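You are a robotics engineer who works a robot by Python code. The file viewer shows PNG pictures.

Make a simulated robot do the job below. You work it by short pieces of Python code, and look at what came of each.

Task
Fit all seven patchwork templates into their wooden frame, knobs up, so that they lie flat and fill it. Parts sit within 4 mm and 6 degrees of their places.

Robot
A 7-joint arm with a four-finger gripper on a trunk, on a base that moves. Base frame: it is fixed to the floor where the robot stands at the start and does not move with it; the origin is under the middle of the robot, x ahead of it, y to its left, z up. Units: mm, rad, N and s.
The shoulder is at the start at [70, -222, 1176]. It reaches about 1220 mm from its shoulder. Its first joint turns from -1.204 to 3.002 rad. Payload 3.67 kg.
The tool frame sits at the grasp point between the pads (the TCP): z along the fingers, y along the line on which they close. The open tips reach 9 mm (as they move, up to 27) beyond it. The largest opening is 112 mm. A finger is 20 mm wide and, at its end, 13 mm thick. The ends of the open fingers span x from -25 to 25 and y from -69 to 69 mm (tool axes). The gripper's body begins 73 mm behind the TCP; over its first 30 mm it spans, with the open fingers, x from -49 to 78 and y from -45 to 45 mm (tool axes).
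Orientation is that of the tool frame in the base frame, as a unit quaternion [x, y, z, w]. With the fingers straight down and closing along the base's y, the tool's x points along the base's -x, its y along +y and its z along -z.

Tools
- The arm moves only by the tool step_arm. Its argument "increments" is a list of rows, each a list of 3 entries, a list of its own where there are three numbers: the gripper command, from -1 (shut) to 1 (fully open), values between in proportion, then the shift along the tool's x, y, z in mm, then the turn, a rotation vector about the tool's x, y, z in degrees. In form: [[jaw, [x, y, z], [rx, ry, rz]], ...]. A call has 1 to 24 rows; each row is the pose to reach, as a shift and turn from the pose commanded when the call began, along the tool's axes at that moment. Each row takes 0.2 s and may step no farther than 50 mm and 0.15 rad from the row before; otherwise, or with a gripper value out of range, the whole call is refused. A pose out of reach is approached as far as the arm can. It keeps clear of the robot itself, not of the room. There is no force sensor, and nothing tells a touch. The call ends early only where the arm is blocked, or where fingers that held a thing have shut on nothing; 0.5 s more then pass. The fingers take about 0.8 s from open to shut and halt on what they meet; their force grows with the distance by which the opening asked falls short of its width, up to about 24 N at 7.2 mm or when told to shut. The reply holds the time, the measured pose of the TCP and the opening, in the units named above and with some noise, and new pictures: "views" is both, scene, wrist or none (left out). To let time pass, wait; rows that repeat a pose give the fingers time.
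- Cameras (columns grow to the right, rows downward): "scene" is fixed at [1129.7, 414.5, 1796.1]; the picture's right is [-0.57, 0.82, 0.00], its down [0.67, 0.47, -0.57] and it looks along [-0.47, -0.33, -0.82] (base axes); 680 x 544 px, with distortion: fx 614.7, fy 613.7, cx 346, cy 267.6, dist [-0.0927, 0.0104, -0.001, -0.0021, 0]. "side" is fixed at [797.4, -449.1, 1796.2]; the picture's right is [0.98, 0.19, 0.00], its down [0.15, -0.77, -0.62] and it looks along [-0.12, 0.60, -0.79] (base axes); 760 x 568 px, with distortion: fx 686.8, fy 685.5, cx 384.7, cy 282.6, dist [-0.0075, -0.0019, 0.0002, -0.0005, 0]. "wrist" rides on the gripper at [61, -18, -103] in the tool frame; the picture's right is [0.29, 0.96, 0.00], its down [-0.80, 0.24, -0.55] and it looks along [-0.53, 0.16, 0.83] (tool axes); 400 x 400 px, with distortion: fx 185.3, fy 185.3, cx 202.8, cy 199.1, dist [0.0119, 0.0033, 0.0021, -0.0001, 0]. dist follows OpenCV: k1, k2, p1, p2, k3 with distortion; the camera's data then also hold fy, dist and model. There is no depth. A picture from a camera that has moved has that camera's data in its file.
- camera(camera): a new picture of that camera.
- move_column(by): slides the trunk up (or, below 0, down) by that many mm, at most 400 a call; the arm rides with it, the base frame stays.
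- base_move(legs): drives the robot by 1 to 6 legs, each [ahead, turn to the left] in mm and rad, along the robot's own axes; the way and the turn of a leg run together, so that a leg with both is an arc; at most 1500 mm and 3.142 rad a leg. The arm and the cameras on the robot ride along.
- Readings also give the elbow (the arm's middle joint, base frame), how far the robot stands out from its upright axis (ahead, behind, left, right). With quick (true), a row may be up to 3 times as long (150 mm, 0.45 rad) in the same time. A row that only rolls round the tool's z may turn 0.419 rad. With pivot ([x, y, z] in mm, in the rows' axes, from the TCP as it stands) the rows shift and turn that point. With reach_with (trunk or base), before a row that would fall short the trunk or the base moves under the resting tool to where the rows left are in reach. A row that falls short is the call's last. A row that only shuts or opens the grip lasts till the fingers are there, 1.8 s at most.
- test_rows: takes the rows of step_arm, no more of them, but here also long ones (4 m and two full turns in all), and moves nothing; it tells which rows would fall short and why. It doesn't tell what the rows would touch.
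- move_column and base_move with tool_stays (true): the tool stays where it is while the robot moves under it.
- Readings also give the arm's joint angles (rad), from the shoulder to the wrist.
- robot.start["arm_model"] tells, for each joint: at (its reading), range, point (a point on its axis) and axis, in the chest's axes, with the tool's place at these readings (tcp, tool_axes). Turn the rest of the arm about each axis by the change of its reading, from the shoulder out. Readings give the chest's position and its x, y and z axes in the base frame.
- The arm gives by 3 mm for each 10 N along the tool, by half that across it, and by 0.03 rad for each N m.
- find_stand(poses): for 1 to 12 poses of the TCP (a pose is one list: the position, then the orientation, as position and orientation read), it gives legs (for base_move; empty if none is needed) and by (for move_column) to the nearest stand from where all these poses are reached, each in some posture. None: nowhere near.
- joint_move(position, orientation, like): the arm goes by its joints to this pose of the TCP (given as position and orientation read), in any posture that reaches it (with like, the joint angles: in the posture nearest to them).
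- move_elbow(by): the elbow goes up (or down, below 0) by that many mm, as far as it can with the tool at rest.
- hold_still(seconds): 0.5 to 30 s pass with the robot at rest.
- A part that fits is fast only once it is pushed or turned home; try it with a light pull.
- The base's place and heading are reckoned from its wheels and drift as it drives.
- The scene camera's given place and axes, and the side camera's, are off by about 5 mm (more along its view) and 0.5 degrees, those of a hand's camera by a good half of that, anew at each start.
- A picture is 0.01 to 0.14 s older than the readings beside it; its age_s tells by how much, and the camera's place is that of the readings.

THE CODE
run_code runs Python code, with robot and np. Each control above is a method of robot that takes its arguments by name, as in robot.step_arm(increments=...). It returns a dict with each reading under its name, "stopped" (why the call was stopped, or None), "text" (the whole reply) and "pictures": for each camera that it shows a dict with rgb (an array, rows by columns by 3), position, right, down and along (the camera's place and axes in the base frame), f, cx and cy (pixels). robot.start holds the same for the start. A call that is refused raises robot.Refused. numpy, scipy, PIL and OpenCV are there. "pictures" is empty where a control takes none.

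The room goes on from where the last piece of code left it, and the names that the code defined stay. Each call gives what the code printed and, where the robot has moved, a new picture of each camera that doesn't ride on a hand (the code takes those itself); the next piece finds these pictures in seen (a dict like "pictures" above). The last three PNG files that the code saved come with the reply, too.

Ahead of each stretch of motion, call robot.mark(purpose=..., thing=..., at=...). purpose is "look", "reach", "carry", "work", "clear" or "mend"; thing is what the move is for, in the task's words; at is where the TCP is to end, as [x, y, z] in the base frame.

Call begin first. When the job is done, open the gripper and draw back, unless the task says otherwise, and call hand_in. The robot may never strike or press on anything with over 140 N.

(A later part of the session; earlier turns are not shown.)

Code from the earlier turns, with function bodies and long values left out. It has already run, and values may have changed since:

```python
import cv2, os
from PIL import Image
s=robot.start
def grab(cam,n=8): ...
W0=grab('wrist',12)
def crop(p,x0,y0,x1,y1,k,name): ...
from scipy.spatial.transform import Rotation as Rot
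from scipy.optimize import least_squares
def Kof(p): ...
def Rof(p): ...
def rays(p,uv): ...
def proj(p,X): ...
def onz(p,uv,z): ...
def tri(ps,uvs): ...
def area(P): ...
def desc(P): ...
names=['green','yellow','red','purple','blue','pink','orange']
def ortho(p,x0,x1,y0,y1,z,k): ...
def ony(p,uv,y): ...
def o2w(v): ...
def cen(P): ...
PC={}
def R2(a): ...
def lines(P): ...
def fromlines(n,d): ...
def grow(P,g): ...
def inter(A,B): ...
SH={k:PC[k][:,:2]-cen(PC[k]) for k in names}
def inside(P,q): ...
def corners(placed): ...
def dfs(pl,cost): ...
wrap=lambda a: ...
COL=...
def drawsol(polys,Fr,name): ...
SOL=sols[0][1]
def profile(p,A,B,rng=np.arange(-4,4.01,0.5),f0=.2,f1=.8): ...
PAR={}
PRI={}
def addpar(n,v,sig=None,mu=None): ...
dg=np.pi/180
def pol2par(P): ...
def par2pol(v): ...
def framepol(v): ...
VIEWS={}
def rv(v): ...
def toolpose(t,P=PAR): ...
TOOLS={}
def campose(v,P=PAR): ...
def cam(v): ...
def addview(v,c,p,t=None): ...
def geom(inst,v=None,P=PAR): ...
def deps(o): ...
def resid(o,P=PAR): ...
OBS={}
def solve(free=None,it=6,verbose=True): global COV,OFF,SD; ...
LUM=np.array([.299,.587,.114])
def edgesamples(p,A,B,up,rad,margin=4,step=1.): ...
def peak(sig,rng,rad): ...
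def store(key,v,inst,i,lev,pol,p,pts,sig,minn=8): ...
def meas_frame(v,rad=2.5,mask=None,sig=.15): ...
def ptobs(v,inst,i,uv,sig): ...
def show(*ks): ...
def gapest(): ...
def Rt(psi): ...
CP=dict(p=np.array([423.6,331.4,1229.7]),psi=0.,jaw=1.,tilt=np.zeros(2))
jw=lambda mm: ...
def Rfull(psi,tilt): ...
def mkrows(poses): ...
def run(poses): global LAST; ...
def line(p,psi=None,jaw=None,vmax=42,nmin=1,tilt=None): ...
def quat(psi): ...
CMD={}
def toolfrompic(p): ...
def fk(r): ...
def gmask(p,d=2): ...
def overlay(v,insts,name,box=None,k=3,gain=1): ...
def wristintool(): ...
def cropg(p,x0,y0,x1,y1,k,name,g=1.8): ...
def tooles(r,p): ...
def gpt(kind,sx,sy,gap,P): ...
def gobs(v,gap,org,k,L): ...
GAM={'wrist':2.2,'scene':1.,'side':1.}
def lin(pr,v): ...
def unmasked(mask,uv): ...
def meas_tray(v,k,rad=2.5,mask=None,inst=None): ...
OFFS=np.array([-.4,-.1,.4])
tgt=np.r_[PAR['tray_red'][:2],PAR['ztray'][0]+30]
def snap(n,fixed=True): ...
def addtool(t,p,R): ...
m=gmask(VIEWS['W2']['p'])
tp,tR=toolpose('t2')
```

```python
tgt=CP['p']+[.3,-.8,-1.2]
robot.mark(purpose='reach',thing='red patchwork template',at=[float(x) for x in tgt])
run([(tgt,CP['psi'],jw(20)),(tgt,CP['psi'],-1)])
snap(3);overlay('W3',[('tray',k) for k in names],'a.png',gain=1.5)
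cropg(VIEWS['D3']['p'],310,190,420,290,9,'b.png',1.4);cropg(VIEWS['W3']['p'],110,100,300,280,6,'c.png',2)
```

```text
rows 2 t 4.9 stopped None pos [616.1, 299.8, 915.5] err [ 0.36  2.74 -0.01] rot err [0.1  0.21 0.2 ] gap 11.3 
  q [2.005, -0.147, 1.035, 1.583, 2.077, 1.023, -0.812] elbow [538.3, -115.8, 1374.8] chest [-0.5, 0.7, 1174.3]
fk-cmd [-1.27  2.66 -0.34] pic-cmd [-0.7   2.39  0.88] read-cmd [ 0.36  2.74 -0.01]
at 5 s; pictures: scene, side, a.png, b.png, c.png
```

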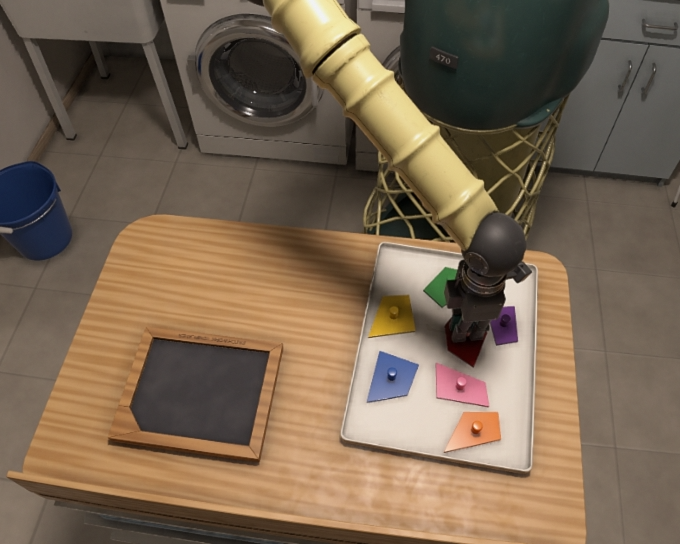

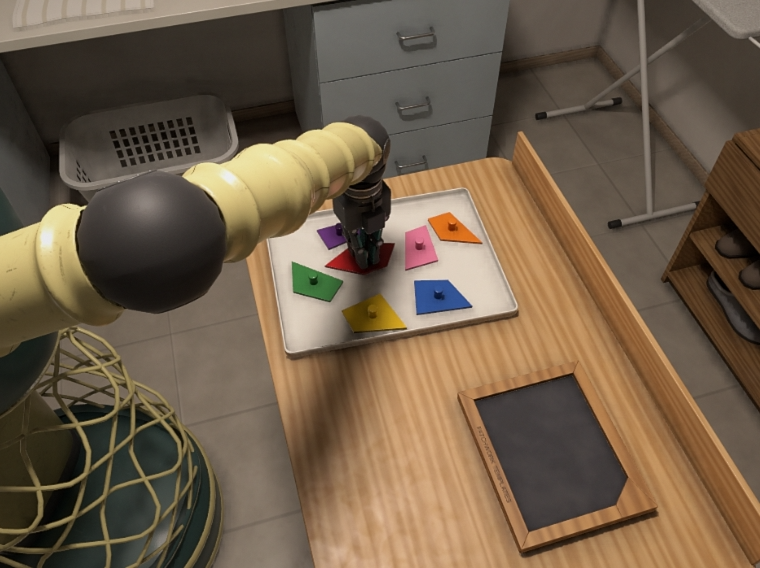

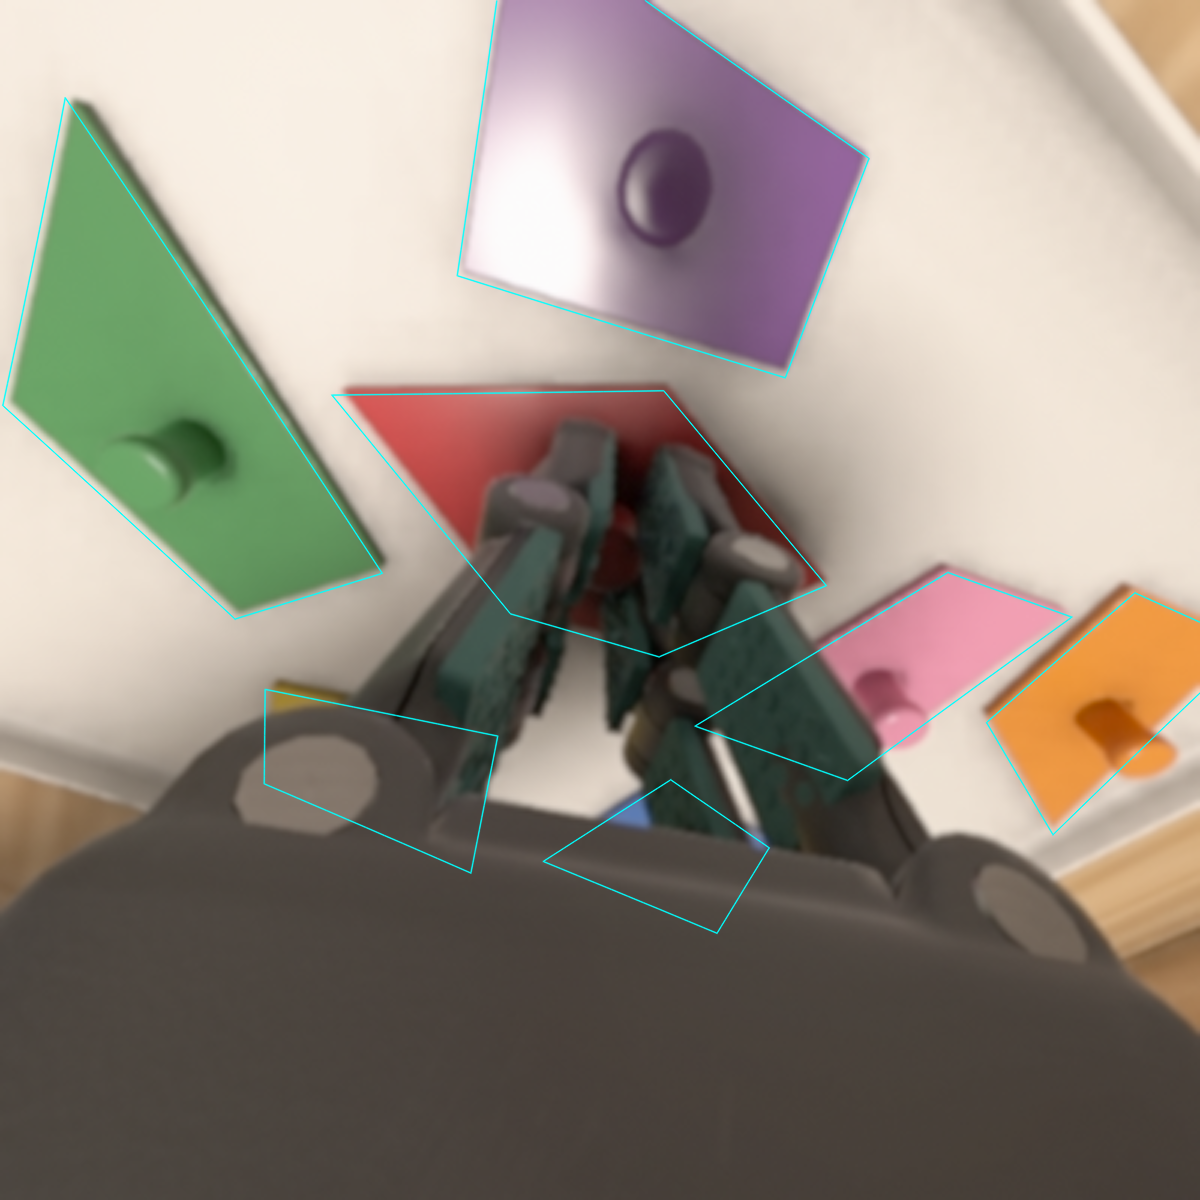

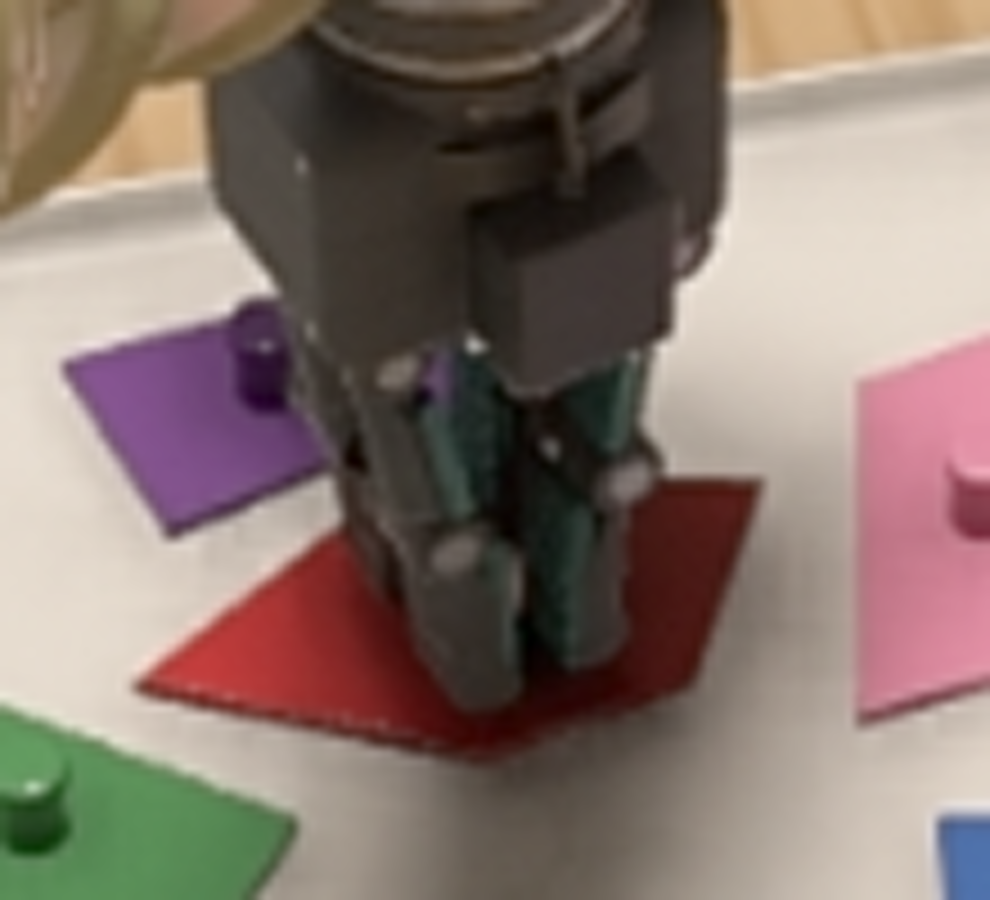

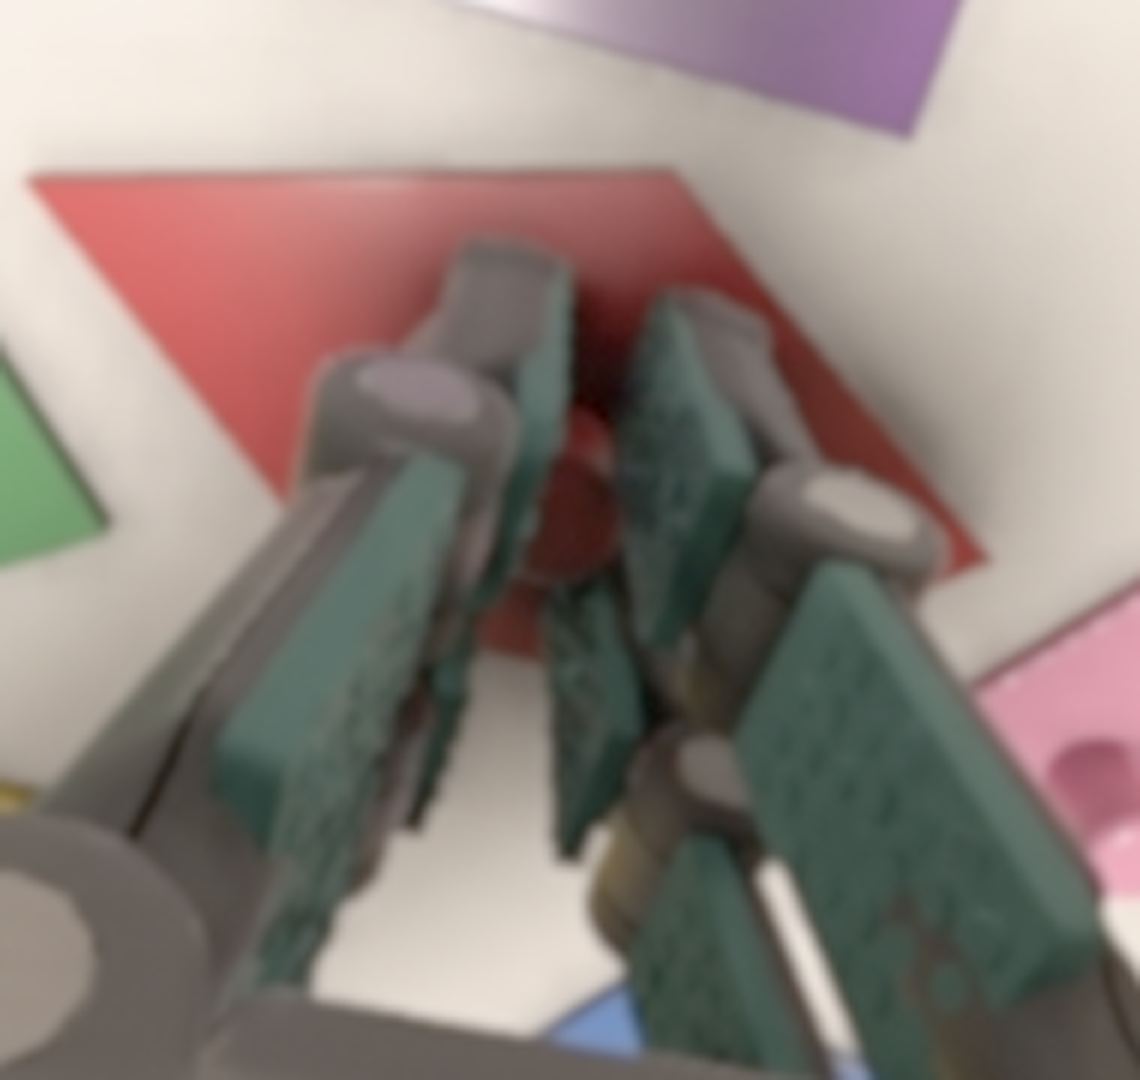

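```python
def addheld(k,t,kind='held'):
    tp,tR=toolpose(t);psi=np.arctan2(-tR[1,0],-tR[0,0])
    addpar(kind+'_'+k,[0,0,-psi,PAR['ztray'][0]-tp[2],0,0],[.6,.6,.05,.7,.012,.012])
left=[k for k in names if k!='red']
m=gmask(VIEWS['W3']['p'])
for rad in (5,2.5):
    for k in left: meas_tray('W3',k,rad,m)
    solve(['tool_t3'],it=3)
addheld('red','t3')
for rad in (4,2.5):
    meas_tray('W3','red',rad,m,('held','red'))
    for v in ('S3','D3'): meas_tray(v,'red',2,gmask(VIEWS[v]['p']),('held','red'))
    solve(['held_red'],it=3)
solve(it=2)
show('held_red','tool_t3')
for t in ('t1','t2','t3'): print(t,toolpose(t)[0]-CMD[t]['p'],Rot.from_matrix(toolpose(t)[1]@Rt(CMD[t]['psi']).T).as_rotvec(degrees=True))
# contacts in the solved layout
def contacts():
    Ps={k:SH[k]@R2(v[1]).T+v[0] for k,v in SOL.items()};Ps['F']=PC['fin'][:,:2];C=[]
    for a in names:
        for b in Ps:
            if b!='F' and names.index(b)<=names.index(a): continue
            na,da=lines(Ps[a]);nb,db=lines(Ps[b]);sg=1 if b=='F' else -1
            for i in range(len(na)):
                for j in range(len(nb)):
                    if sg*na[i]@nb[j]<.99: continue
                    A0,A1=Ps[a][i],Ps[a][(i+1)%len(na)];e=A1-A0
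                    u=sorted([(Ps[b][j]-A0)@e/(e@e),(Ps[b][(j+1)%len(nb)]-A0)@e/(e@e)]);u=np.clip(u,0,1)
                    if (u[1]-u[0])*np.linalg.norm(e)>6 and abs((A0+u.mean()*e)@nb[j]-db[j])<5: C.append((a,i,b,j,u))
    return C
CON=contacts();print([(c[:4]) for c in CON])
def ppoly(k,q): return par2pol(PAR['sh_'+k])@R2(q[2]).T+q[:2]
def gaps(L,only=None):
    Ps={k:ppoly(k,q) for k,q in L.items()};Ps['F']=framepol(PAR['frame']);out={}
    for a,i,b,j,u in CON:
        if a in Ps and b in Ps and (only is None or only in (a,b)):
            nb,db=lines(Ps[b]);A0,A1=Ps[a][i],Ps[a][(i+1)%len(Ps[a])]
            out[a,i,b,j]=((A0+u[:,None]*(A1-A0))@nb[j]-db[j])*(-1 if b=='F' else 1)
    return out
def layout():
    def f(x):
        g=gaps({k:x[3*i:3*i+3] for i,k in enumerate(names)});return np.r_[np.concatenate([v-(x[-1] if k[2]=='F' else x[-2]) for k,v in g.items()]),5*(x[-1]-x[-2])]
    x0=np.r_[np.concatenate([np.r_[SOL[k][0]+[3,3],wrap(SOL[k][1])] for k in names]),.7,.7]
    r=least_squares(f,x0);print('gap',r.x[-2:],'rms',r.fun.std());return {k:r.x[3*i:3*i+3] for i,k in enumerate(names)}
LAY=layout()
for k in names: print(k,LAY[k]*[1,1,1/dg])
print(gaps(LAY))
drawsol({k:ppoly(k,q) for k,q in LAY.items()},framepol(PAR['frame']),'a.png')
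overlay('W3',[('tray',k) for k in left]+[('held','red')],'b.png',gain=1.5)
```

```text
n 30 rms 0.57 med 0.36
n 24 rms 0.5 med 0.28
n 14 rms 0.27 med 0.17
n 16 rms 0.3 med 0.2
n 384 rms 0.52 med 0.27
held_red [  0.42  -0.1   49.49 -29.54   0.32  -0.17] +- [0.21 0.17 0.16 0.45 0.24 0.51]
tool_t3 [ 0.25 -0.52  0.9   0.02 -0.02 -0.06] +- [0.43 0.43 0.47 0.08 0.07 0.06]
t1 [-0.48  0.28  0.82] [0.14 0.22 0.23]
t2 [-0.38  1.31  1.38] [0.06 0.24 0.19]
t3 [-0.36  2.07  1.03] [0.07 0.21 0.21]
[('green', 3, 'yellow', 0), ('green', 0, 'blue', 2), ('green', 3, 'purple', 0), ('green', 1, 'F', 1), ('green', 2, 'F', 2), ('yellow', 2, 'orange', 2), ('yellow', 2, 'red', 1), ('yellow', 3, 'pink', 0), ('yellow', 0, 'blue', 3), ('yellow', 1, 'purple', 3), ('red', 0, 'orange', 3), ('red', 1, 'purple', 2), ('red', 2, 'F', 2), ('red', 3, 'F', 3), ('red', 4, 'F', 4), ('purple', 1, 'F', 2), ('blue', 3, 'pink', 3), ('blue', 0, 'F', 0), ('blue', 1, 'F', 1), ('pink', 1, 'orange', 2), ('pink', 2, 'F', 0), ('orange', 0, 'F', 4), ('orange', 1, 'F', 0)]
gap [0.69 0.7 ] rms 0.14343372601449267
green [945.71  84.24  41.74]
yellow [950.87   1.81 -92.87]
red [1007.94  -39.26   30.88]
purple [992.16  40.08 -93.97]
blue [880.71  40.1   14.64]
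pink [ 902.19  -27.95 -176.41]
orange [943.54 -79.73  83.43]
{('green', 3, 'yellow', 0): array([0.53, 0.59]), ('green', 0, 'blue', 2): array([0.7 , 0.94]), ('green', 3, 'purple', 0): array([0.92, 0.82]), ('green', 1, 'F', 1): array([0.81, 0.81]), ('green', 2, 'F', 2): array([0.76, 0.85]), ('yellow', 2, 'orange', 2): array([0.55, 0.49]), ('yellow', 2, 'red', 1): array([0.61, 0.77]), ('yellow', 3, 'pink', 0): array([0.51, 0.59]), ('yellow', 0, 'blue', 3): array([0.74, 0.66]), ('yellow', 1, 'purple', 3): array([0.46, 0.69]), ('red', 0, 'orange', 3): array([0.92, 0.6 ]), ('red', 1, 'purple', 2): array([0.94, 0.84]), ('red', 2, 'F', 2): array([0.78, 0.72]), ('red', 3, 'F', 3): array([0.67, 0.9 ]), ('red', 4, 'F', 4): array([0.92, 0.81]), ('purple', 1, 'F', 2): array([0.55, 0.58]), ('blue', 3, 'pink', 3): array([0.64, 0.61]), ('blue', 0, 'F', 0): array([0.83, 0.77]), ('blue', 1, 'F', 1): array([0.48, 0.66]), ('pink', 1, 'orange', 2): array([0.66, 0.64]), ('pink', 2, 'F', 0): array([0.54, 0.59]), ('orange', 0, 'F', 4): array([0.36, 0.56]), ('orange', 1, 'F', 0): array([0.78, 0.83])}
at 5 s; pictures: a.png, b.png
```

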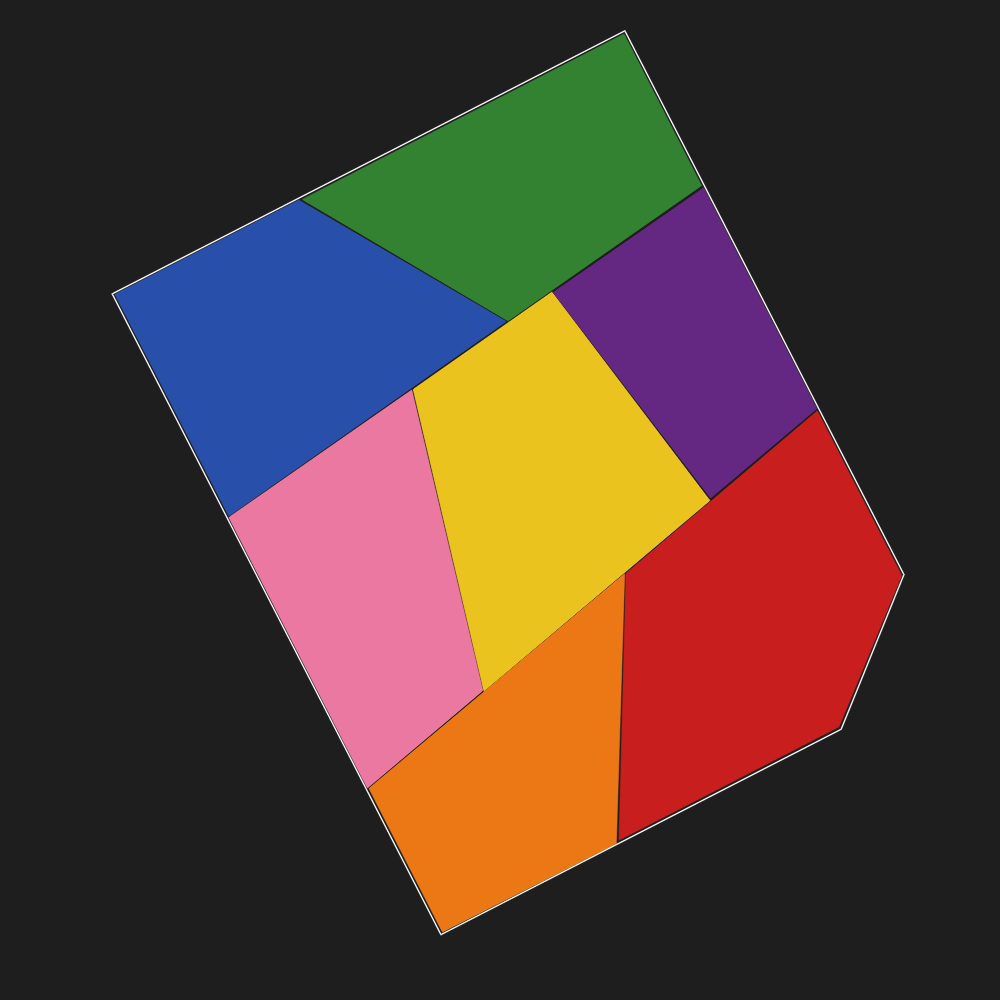

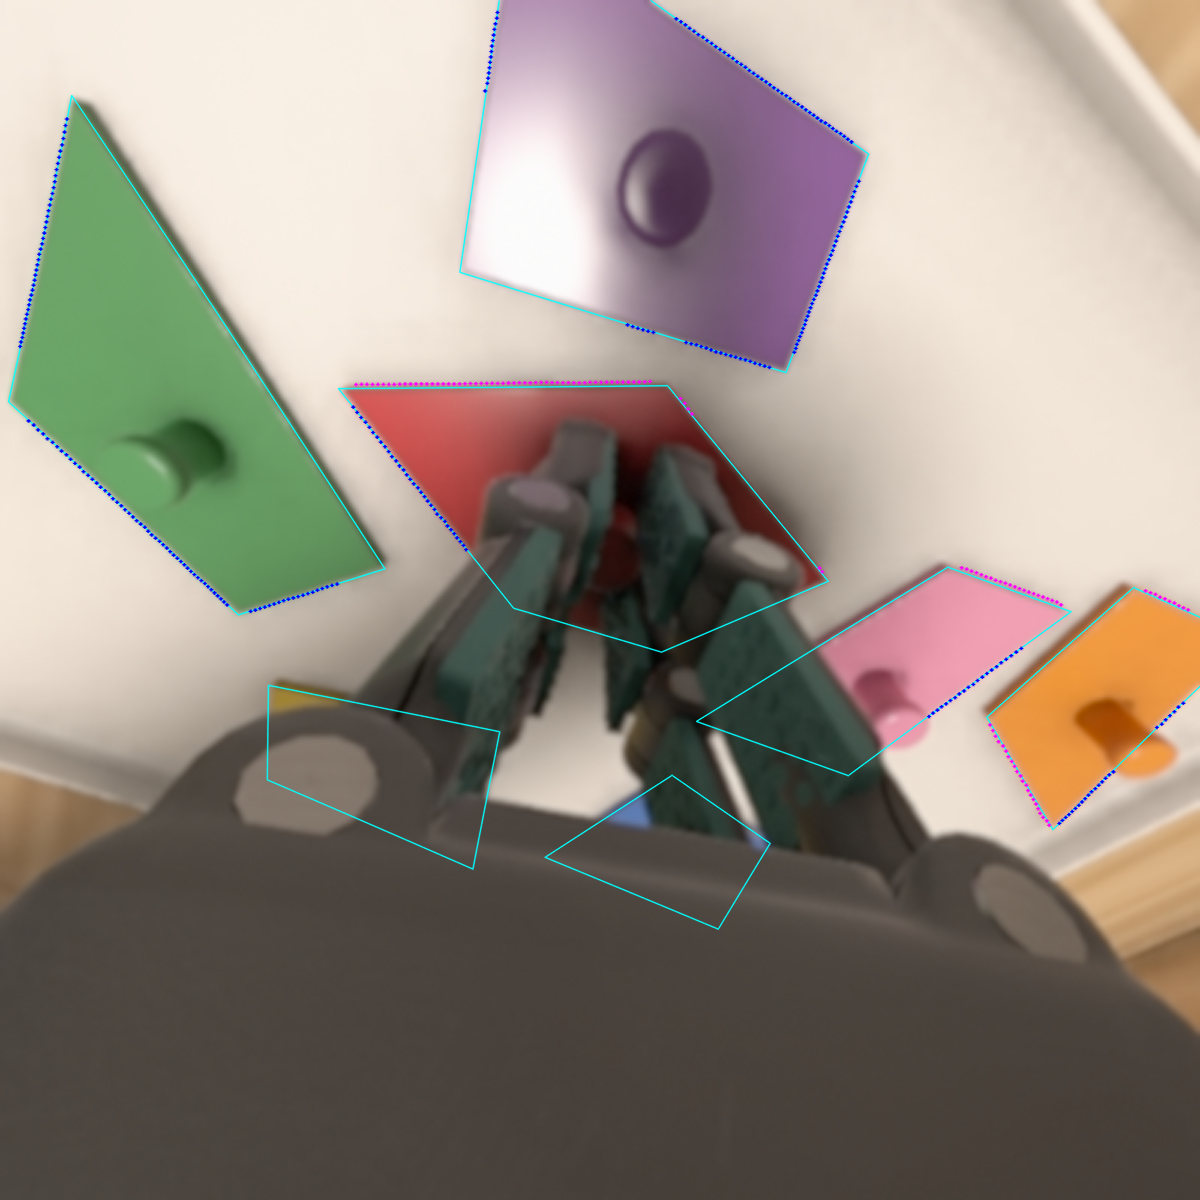

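```python
ss=lambda u:(lambda x:x*x*(3-2*x))(np.clip(u,0,1))
def trap(n,a=3):
    v=np.minimum(np.minimum(np.arange(n)+.5,n-.5-np.arange(n)),a);return np.r_[0,np.cumsum(v)/v.sum()]
def arc(p,psi,jaw=None,zc=978,nup=3,ndown=4):
    p=np.array(p,float);p0=CP['p'];jaw=CP['jaw'] if jaw is None else jaw
    for n in range(4,40):
        s_=trap(n,2.5 if abs(psi-CP['psi'])<130 else 1.5);m=np.diff(s_).max()
        if m*np.linalg.norm((p-p0)[:2])<=46 and m*abs(psi-CP['psi'])*dg<=.147: break
    N=nup-1+n+ndown-2;out=[]
    for i in range(1,N+1):
        x=s_[int(np.clip(i-(nup-1),0,n))]
        z=p0[2]+(zc-p0[2])*ss(i/(nup+.5))+(p[2]-zc)*ss((i-(N-ndown))/ndown)
        out.append((np.r_[p0[:2]+x*(p-p0)[:2],z],CP['psi']+x*(psi-CP['psi']),jaw if i>=nup else CP['jaw'],CP['tilt']*(1-x)+x*TILT0))
    return out
TILT0=np.array([-.1,-.2])*dg
def toolfor(k,q,ztop):
    h=PAR['held_'+k];psi=q[2]-h[2]
    psi=wrap(psi+np.pi/2)-np.pi/2
    return np.r_[q[:2]-R2(psi)@h[:2],ztop-h[3]],psi/dg
fa=PAR['frame'][2];FU=np.array([np.cos(fa),np.sin(fa)]);FV=np.array([np.sin(fa),-np.cos(fa)])
q=LAY['red']+np.r_[5*FU-5*FV,0]
tp,psi=toolfor('red',q,PAR['zf'][0]+4+8);print(tp,psi)
robot.mark(purpose='carry',thing='red patchwork template',at=[float(x) for x in toolfor('red',LAY['red'],PAR['zf'][0])[0]])
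run(arc(tp-[-.4,.8,.8],psi-.2))
snap(4);overlay('W4',[('frame',''),('held','red')],'a.png',gain=1.5)
overlay('D4',[('frame',''),('held','red')],'b.png',(450,350,680,565),5,1.3);overlay('S4',[('frame',''),('held','red')],'c.png',(90,305,300,475),5,1.3)
```

```text
[1000.84  -36.87  940.3 ] -18.610666207155532
rows 18 t 8.8 stopped None pos [1003.9, -38.2, 938.6] err [ 2.66 -0.53 -0.9 ] rot err [-0.28 -0.3  -0.3 ] gap 11.3 
  q [1.738, 0.138, 1.065, 0.794, 2.03, 1.358, -2.246] elbow [586.0, -260.3, 1247.1] chest [-1.0, 0.2, 1177.7]
fk-cmd [ 0.63 -0.01  0.36] pic-cmd [ 1.44 -0.1   0.03] read-cmd [ 2.66 -0.53 -0.9 ]
at 9 s; pictures: scene, side, a.png, b.png, c.png
```

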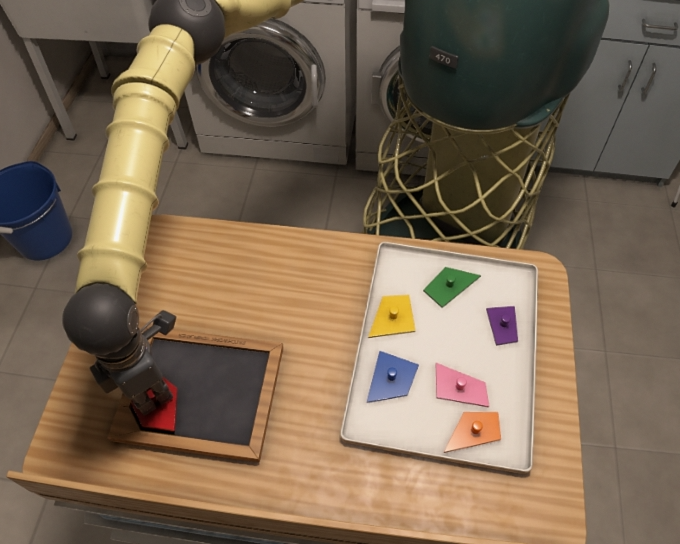

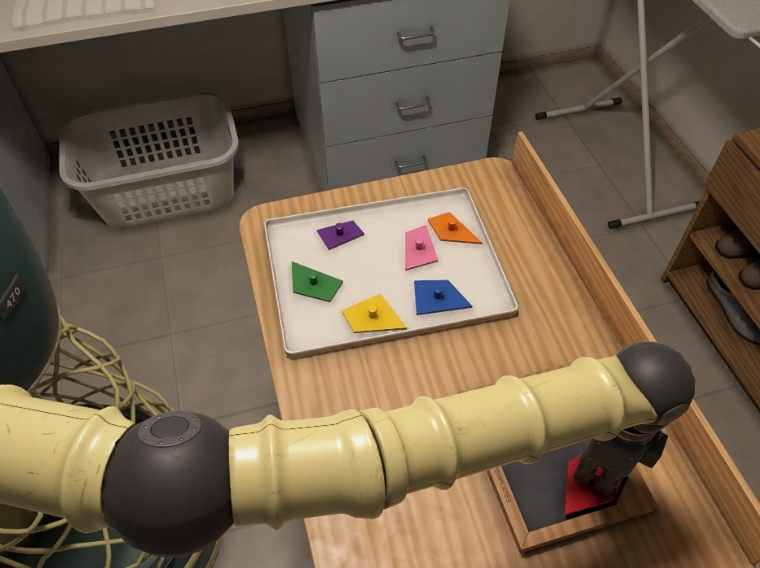

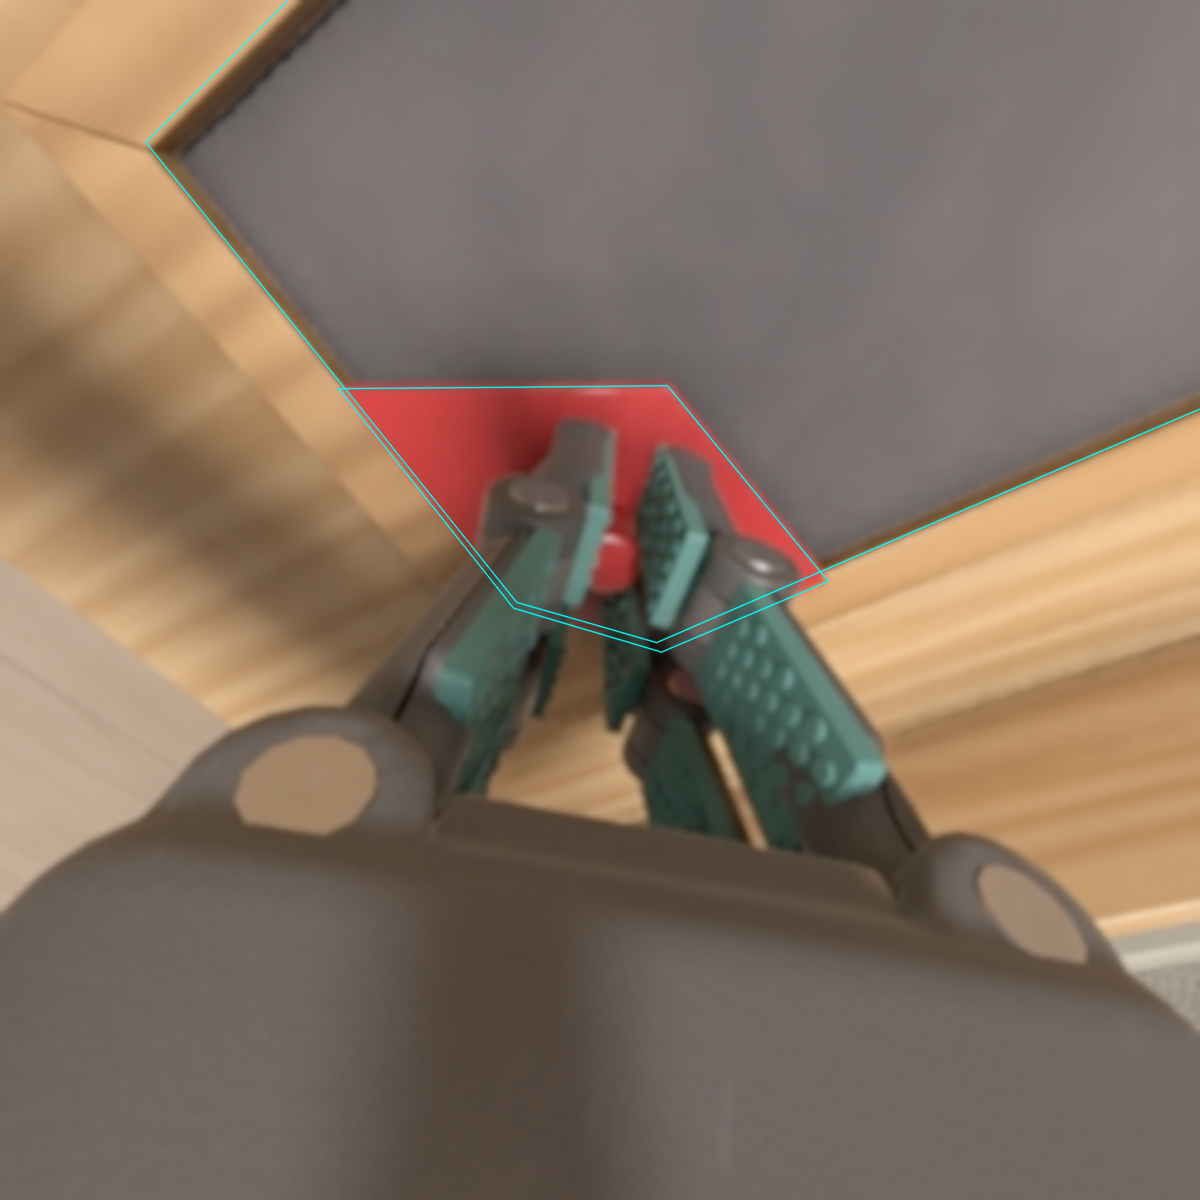

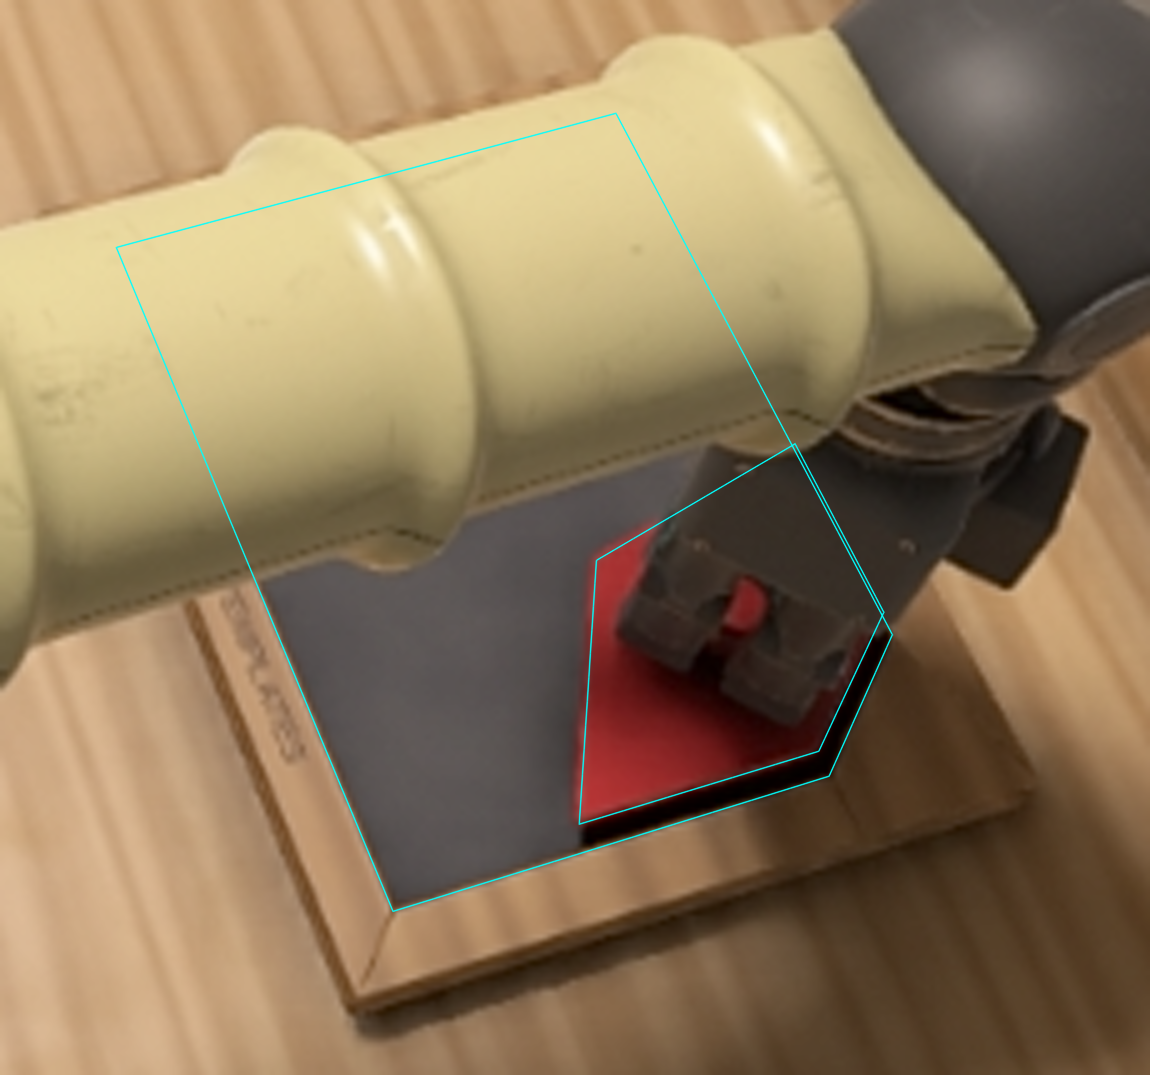

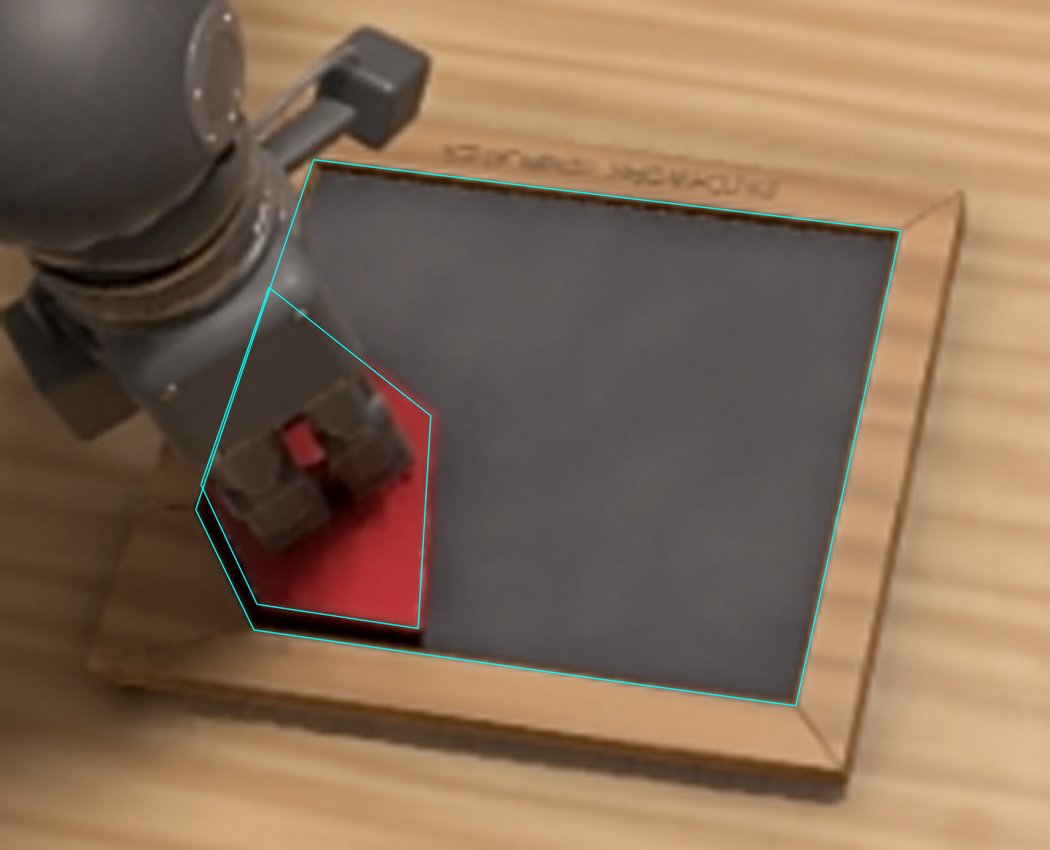

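```python
HUE={'red':(352,8),'orange':(17,32),'yellow':(40,58),'green':(95,140),'blue':(205,235),'purple':(265,310),'pink':(328,356)}
def iscol(c,k):
    h=cv2.cvtColor((np.clip(c,0,255)/255).astype(np.float32).reshape(-1,1,3),cv2.COLOR_RGB2HSV).reshape(c.shape);a,b=HUE[k]
    ok=((h[...,0]-a)%360)<=((b-a)%360)
    smin={'red':.55,'orange':.68,'yellow':.55,'green':.25,'blue':.25,'purple':.25,'pink':.2}[k]
    ok&=(h[...,1]>smin)&(h[...,2]>.18)
    if k=='pink': ok&=h[...,1]<.62
    return ok
def meas_col(v,inst,rad=2.5,mask=None):
    p=cam(v);k=inst[1];Q,up=geom(inst,v);wr=VIEWS[v]['cam']=='wrist'
    for i in range(len(Q)):
        X,uv,nn,w,rng,pr,ok=edgesamples(p,Q[i],Q[(i+1)%len(Q)],up,rad)
        pl=lin(pr,v);a=np.arange(len(pr));j=np.full(len(pr),len(rng)//2)
        dc=pl[:,-3]-pl[:,2]
        if not wr: dc=dc-dc.mean(1,keepdims=True)*.5
        dc/=np.linalg.norm(dc,axis=1)[:,None]+1e-9
        d,g,j=peak((pl*dc[:,None]).sum(2),rng,rad)
        ok&=(g>4)&iscol(pr[a,j-10],k)&(~iscol(pr[a,j+11],k)|(pr[a,j+8].max(1)<.6*pr[a,j-10].max(1)))
        if mask is not None: ok&=unmasked(mask,uv)
        side=max(w.mean()*4,0)
        store((v,inst,i),v,inst,i,0. if side==0 else min(.3,.4/side),0,p,(uv+d[:,None]*nn)[ok],(.15 if wr else .22)+.1*min(side,1.5))
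def hull(p,X,m,val=1):
    if ((X-p['position'])@p['along']).min()>3: cv2.fillConvexPoly(m,cv2.convexHull(proj(p,X).clip(-5000,5000).round().astype(np.int32)),val)
def box(x,y,z): return np.array([[a,b,c] for a in x for b in y for c in z],float)
def robotmask(v,gap,extra=()):
    p=cam(v);m=np.zeros(p['rgb'].shape[:2],np.uint8);t=VIEWS[v]['tool'];tp,tR=toolpose(t);parts=[]
    zt=gpt('o',1,1,gap,PAR)[2];zd=gpt('d',1,1,gap,PAR)[2];g=gap/2
    for sy in (-1,1):
        parts+=[box((-25,25),(sy*g,sy*(g+13)),(zd,zt)),box((-26,26),(sy*(g+3),sy*(g+22)),(zd-8,zd+8)),np.r_[box((-25,25),(sy*g,sy*(g+19)),(zd,)),box((-25,25),(sy*14,sy*35),(-70,))]]
    if VIEWS[v]['cam']=='wrist':
        cv2.fillPoly(m,[(np.array([(0,905),(130,815),(240,710),(370,700),(440,790),(900,860),(960,825),(1080,870),(1200,1020),(1200,1200),(0,1200)])/3).astype(np.int32)],1)
    else:
        parts+=[box((-32,32),(-46,46),(-150,-72)),box((-52,-30),(-20,20),(-130,-78)),box((45,85),(-38,0),(-130,-88)),box((20,70),(-28,0),(-175,-110)),box((-45,45),(-45,45),(-270,-150))]
        if t in ELB: b=box((-45,45),(-45,45),(-45,45));hull(p,np.r_[b+tp+[0,0,222],b+ELB[t]],m)
    for X in parts: hull(p,tp+X@tR.T,m)
    for inst in extra:
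        Q,up=geom(inst,v);hull(p,np.r_[Q,Q-4*up],m)
    return cv2.dilate(m,np.ones((7,7) if VIEWS[v]['cam']=='wrist' else (5,5),np.uint8))>0
ELB={'t4':np.array(LAST['elbow'])}
def meas_frame(v,rad=2.5,mask=None,sig=.2):
    p=cam(v);inst=('frame','');Q,up=geom(inst,v)
    for i in range(5):
        X,uv,nn,w,rng,pr,ok=edgesamples(p,Q[i],Q[(i+1)%5],up,rad)
        d,g,j=peak(lin(pr,v)@LUM,rng,rad);a=np.arange(len(j));out=pr[a,j+10]
        ok&=(g>6)&(out[:,0]>100)&(out[:,0]-out[:,2]>40)
        if mask is not None: ok&=unmasked(mask,uv)
        store((v,inst,i),v,inst,i,0.,1,p,(uv+d[:,None]*nn)[ok],sig)
H=('held','red')
for rad in (4,2.5):
    meas_frame('W4',rad,robotmask('W4',11.3,[H]))
    for v in ('W4','S4','D4'): meas_col(v,H,2.5,robotmask(v,11.3))
    solve(it=3)
show('wrist','zf','frame','held_red','tool_t4');print(gapest(),toolpose('t4')[0]-CP['p'])
for key,o in OBS.items():
    if key[0] in('W4','S4','D4'): print(key,resid(o),len(o['pts']),o['lev'])
Q,up=geom(('frame',''));p=cam('W4')
for i,f0,f1 in ((0,.02,.1),(4,.55,.9),(2,.4,.65)):
    pr,w=profile(p,Q[i],Q[(i+1)%5],np.arange(-14,5.01,1),f0,f1);print(i,w);print(pr.round().astype(int))
cropg(p,0,0,150,140,8,'a.png',1.3)
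```

```text
n 404 rms 0.55 med 0.27
n 404 rms 0.54 med 0.27
wrist [ 0.66 -1.12  1.93  0.06 -0.06  0.15] +- [0.21 0.31 0.4  0.08 0.07 0.07]
zf [898.82   0.     0.  ] +- [0.66 0.   0.  ]
frame [ 922.92 -124.74  117.19  200.25  160.22   30.26   35.15] +- [0.7  0.73 0.1  0.36 0.33 0.4  0.46]
held_red [  0.45  -0.03  49.53 -29.63   0.19  -0.05] +- [0.21 0.16 0.14 0.44 0.23 0.48]
tool_t4 [-0.33  0.03 -0.18 -0.04  0.02  0.01] +- [0.66 0.65 0.51 0.1  0.11 0.09]
0.6491247463288111 [ 1.15 -0.16 -0.29]
('W4', ('frame', ''), 0) [ 0.04 -0.22] 43 0.0
('W4', ('frame', ''), 2) [ 0.52 -0.7 ] 127 0.0
('W4', ('frame', ''), 4) [-0.41  0.22] 74 0.0
('W4', ('held', 'red'), 0) [-0.78 -0.93] 107 0.2921313934677811
('W4', ('held', 'red'), 1) [0.61 0.18] 55 0.3
('W4', ('held', 'red'), 4) [0.48 0.27] 49 0.0
('S4', ('held', 'red'), 1) [0.81 0.17] 35 0.3
('S4', ('held', 'red'), 2) [0.55 1.26] 29 0.3
('D4', ('held', 'red'), 0) [0.25 0.4 ] 34 0.3
('D4', ('held', 'red'), 4) [ 1.   -0.33] 38 0.3
0 -1.013761765512657
[[ 67  64  57  46  36  38  44  45  45  47  51  56  71 106 152 187 201 203 200 197]
 [ 61  58  52  40  29  28  30  29  27  28  30  33  42  69 105 132 143 143 140 137]
 [ 59  57  51  38  26  23  23  19  16  17  18  17  20  38  65  84  90  89  87  84]]
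4 -0.6811006283454043
[[ 79  78  77  77  76  75  75  76  83  93  97  99 105 125 159 186 195 195 194 193]
 [ 71  70  69  67  65  63  60  58  59  62  60  57  59  75 106 131 139 138 138 137]
 [ 69  68  67  66  64  62  59  55  52  49  42  35  34  45  68  86  89  86  84  84]]
2 -0.7079387762298117
[[ 83  82  81  79  77  75  73  74  79  81  79  77  85 118 168 203 216 218 218 217]
 [ 76  75  73  72  70  68  66  64  64  61  54  49  53  80 121 148 155 155 155 154]
 [ 74  73  72  70  68  66  64  61  57  49  36  27  26  46  78  97  98  95  93  92]]
at 9 s; pictures: a.png
```

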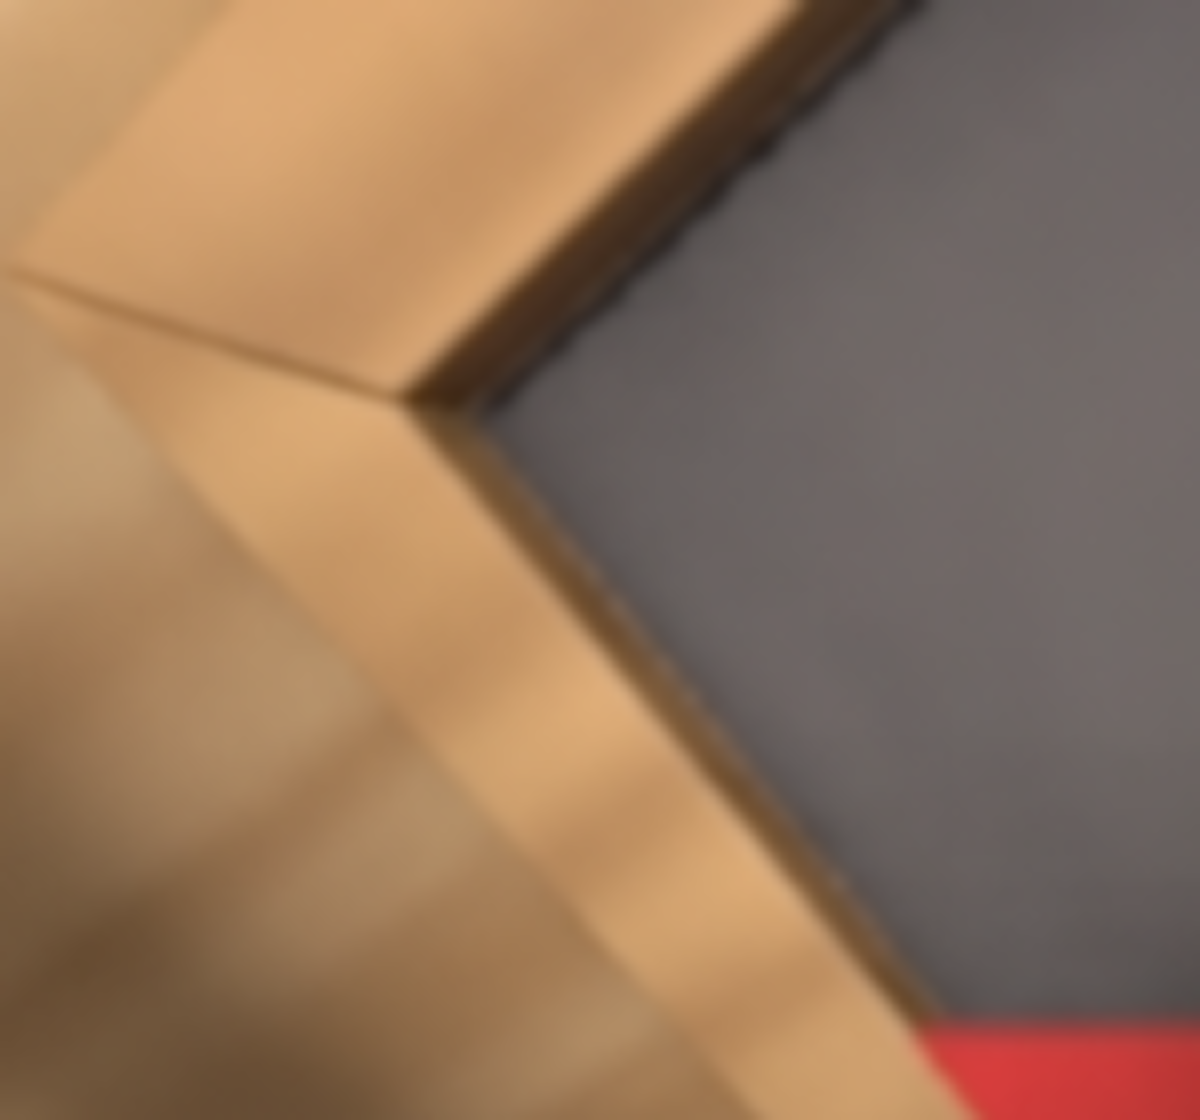

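```python
addpar('dset',[-4],.4)
PRI['th']=(np.array([4.]),np.array([.05]))
SET={}
def placed(): return {k:PAR[i[0]+'_'+k] for k,i in SET.items()}
def tight(k,g0=.1):
    L=placed();L.pop(k,None)
    def f(q):
        g=np.concatenate(list(gaps({**L,k:q},k).values()))-g0; return np.where(g<0,3*g,g)
    return least_squares(f,LAY[k]).x
def heldpose(k,v):
    Q,up=geom(('held',k),v);L=par2pol(PAR['sh_'+k]);c=cen(Q);d=Q[:,:2]-c
    a=np.arctan2((L[:,0]*d[:,1]-L[:,1]*d[:,0]).sum(),(L*d).sum())
    return np.r_[c,a],toolpose(VIEWS[v]['tool'])[0][2]+PAR['held_'+k][3],up
def report(k,v):
    q,z,up=heldpose(k,v);L=placed();L.pop(k,None)
    print(k,'at',q*[1,1,1/dg],'above seat',round(z-PAR['zf'][0]-PAR['dset'][0],2),'up',up[:2]/dg);print('  gaps',gaps({**L,k:q},k))
def cmdfor(k,v,q,h):
    q0,z0,up=heldpose(k,v)
    return CP['p']+np.r_[q[:2]-q0[:2],PAR['zf'][0]+PAR['dset'][0]+h-z0],CP['psi']+wrap(q[2]-q0[2])/dg
def leveltilt(v):
    e=Rot.from_matrix(toolpose(VIEWS[v]['tool'])[1]@Rt(CP['psi']).T).as_rotvec();return CP['tilt']-e[:2]
LAY=layout();report('red','W4');q=tight('red');print(q*[1,1,1/dg],gaps({'red':q}))
def slidein(k,v,q,off,hend=.2):
    p,psi=cmdfor(k,v,q,hend);t=leveltilt(v);o=np.r_[off,0];z0=CP['p'][2]-p[2]
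    return [(p+o+[0,0,z0*.65],psi,-1,t),(p+o+[0,0,z0*.25],psi,-1,t),(p+o*.95+[0,0,1.2],psi,-1,t),(p+o*.55+[0,0,.7],psi,-1,t),(p+o*.15+[0,0,.4],psi,-1,t),(p,psi,-1,t)]
P_=slidein('red','W4',q,4*FU-4*FV)
robot.mark(purpose='carry',thing='red patchwork template',at=[float(x) for x in P_[-1][0]])
run(P_)
def locate(n,k=None,rads=(4,2.5),full=False):
    t='t%d'%n;ELB[t]=np.array(LAST['elbow']);g=LAST['finger_gap'];H=('held',k);ex=[H] if k else []
    W='W%d'%n
    for rad in rads:
        m=robotmask(W,g,ex);meas_frame(W,rad,m)
        for kk,inst in SET.items(): meas_col(W,inst,rad,m)
        if k:
            for c in 'WSD': meas_col(c+str(n),H,2.5,robotmask(c+str(n),g))
        solve(['tool_'+t]+(['held_'+k] if k else [])+[i[0]+'_'+kk for kk,i in SET.items()],it=3,verbose=False)
    if full: solve(it=2)
    show('tool_'+t,*(['held_'+k] if k else []));print('actual-cmd',toolpose(t)[0]-CP['p'])
    print({(key[0],key[1][1] or 'F',key[2]):list(resid(o).round(1)) for key,o in OBS.items() if key[0] in(W,'S%d'%n,'D%d'%n) and abs(resid(o)).max()>1.8})
    if k: report(k,W)
def pics(n,k=None):
    I=[('frame','')]+list(SET.values())+([('held',k)] if k else [])
    overlay('W%d'%n,I,'a.png',(0,0,400,300),gain=1.4);cropg(VIEWS['D%d'%n]['p'],450,350,680,565,4,'b.png',1.3);cropg(VIEWS['S%d'%n]['p'],90,305,300,475,5,'c.png',1.3)
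snap(5);locate(5,'red');pics(5,'red')
```

```text
gap [0.64 0.65] rms 0.1425007533357439
red at [1002.92  -38.17   30.54] above seat 14.76 up [-0.32  0.15]
  gaps {('red', 2, 'F', 2): array([4.96, 5.1 ]), ('red', 3, 'F', 3): array([6.15, 6.64]), ('red', 4, 'F', 4): array([4.42, 4.83])}
[1009.21  -39.59   31.06] {('red', 2, 'F', 2): array([0.42, 0.1 ]), ('red', 3, 'F', 3): array([0.05, 0.13]), ('red', 4, 'F', 4): array([0.37, 0.16])}
rows 6 t 10.1 stopped None pos [1005.6, -38.9, 923.9] err [-1.92  0.19 -1.04] rot err [ 0.13  0.09 -0.24] gap 11.3 
  q [1.716, 0.131, 1.068, 0.766, 2.03, 1.354, -2.271] elbow [586.1, -259.6, 1233.8] chest [-1.1, 0.3, 1177.7]
fk-cmd [-2.07 -0.21  1.23] pic-cmd [-2.23  0.33 -0.25] read-cmd [-1.92  0.19 -1.04]
tool_t5 [-0.    0.04  0.05  0.02  0.02 -0.07] +- [0.13 0.22 0.18 0.1  0.11 0.08]
held_red [  0.5    0.    49.53 -29.74   0.19   0.09] +- [0.05 0.08 0.08 0.17 0.18 0.43]
actual-cmd [-2.08  0.11  0.15]
{('W5', 'red', 0): [np.float64(-1.8), np.float64(-1.5)], ('S5', 'red', 2): [np.float64(2.7), np.float64(2.5)], ('D5', 'red', 4): [np.float64(2.3), np.float64(2.0)]}
red at [1005.85  -39.06   30.95] above seat 0.53 up [ 0.17 -0.34]
  gaps {('red', 2, 'F', 2): array([3.08, 2.85]), ('red', 3, 'F', 3): array([3.3 , 3.47]), ('red', 4, 'F', 4): array([2.35, 2.27])}
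at 10 s; pictures: scene, side, a.png, b.png, c.png
```

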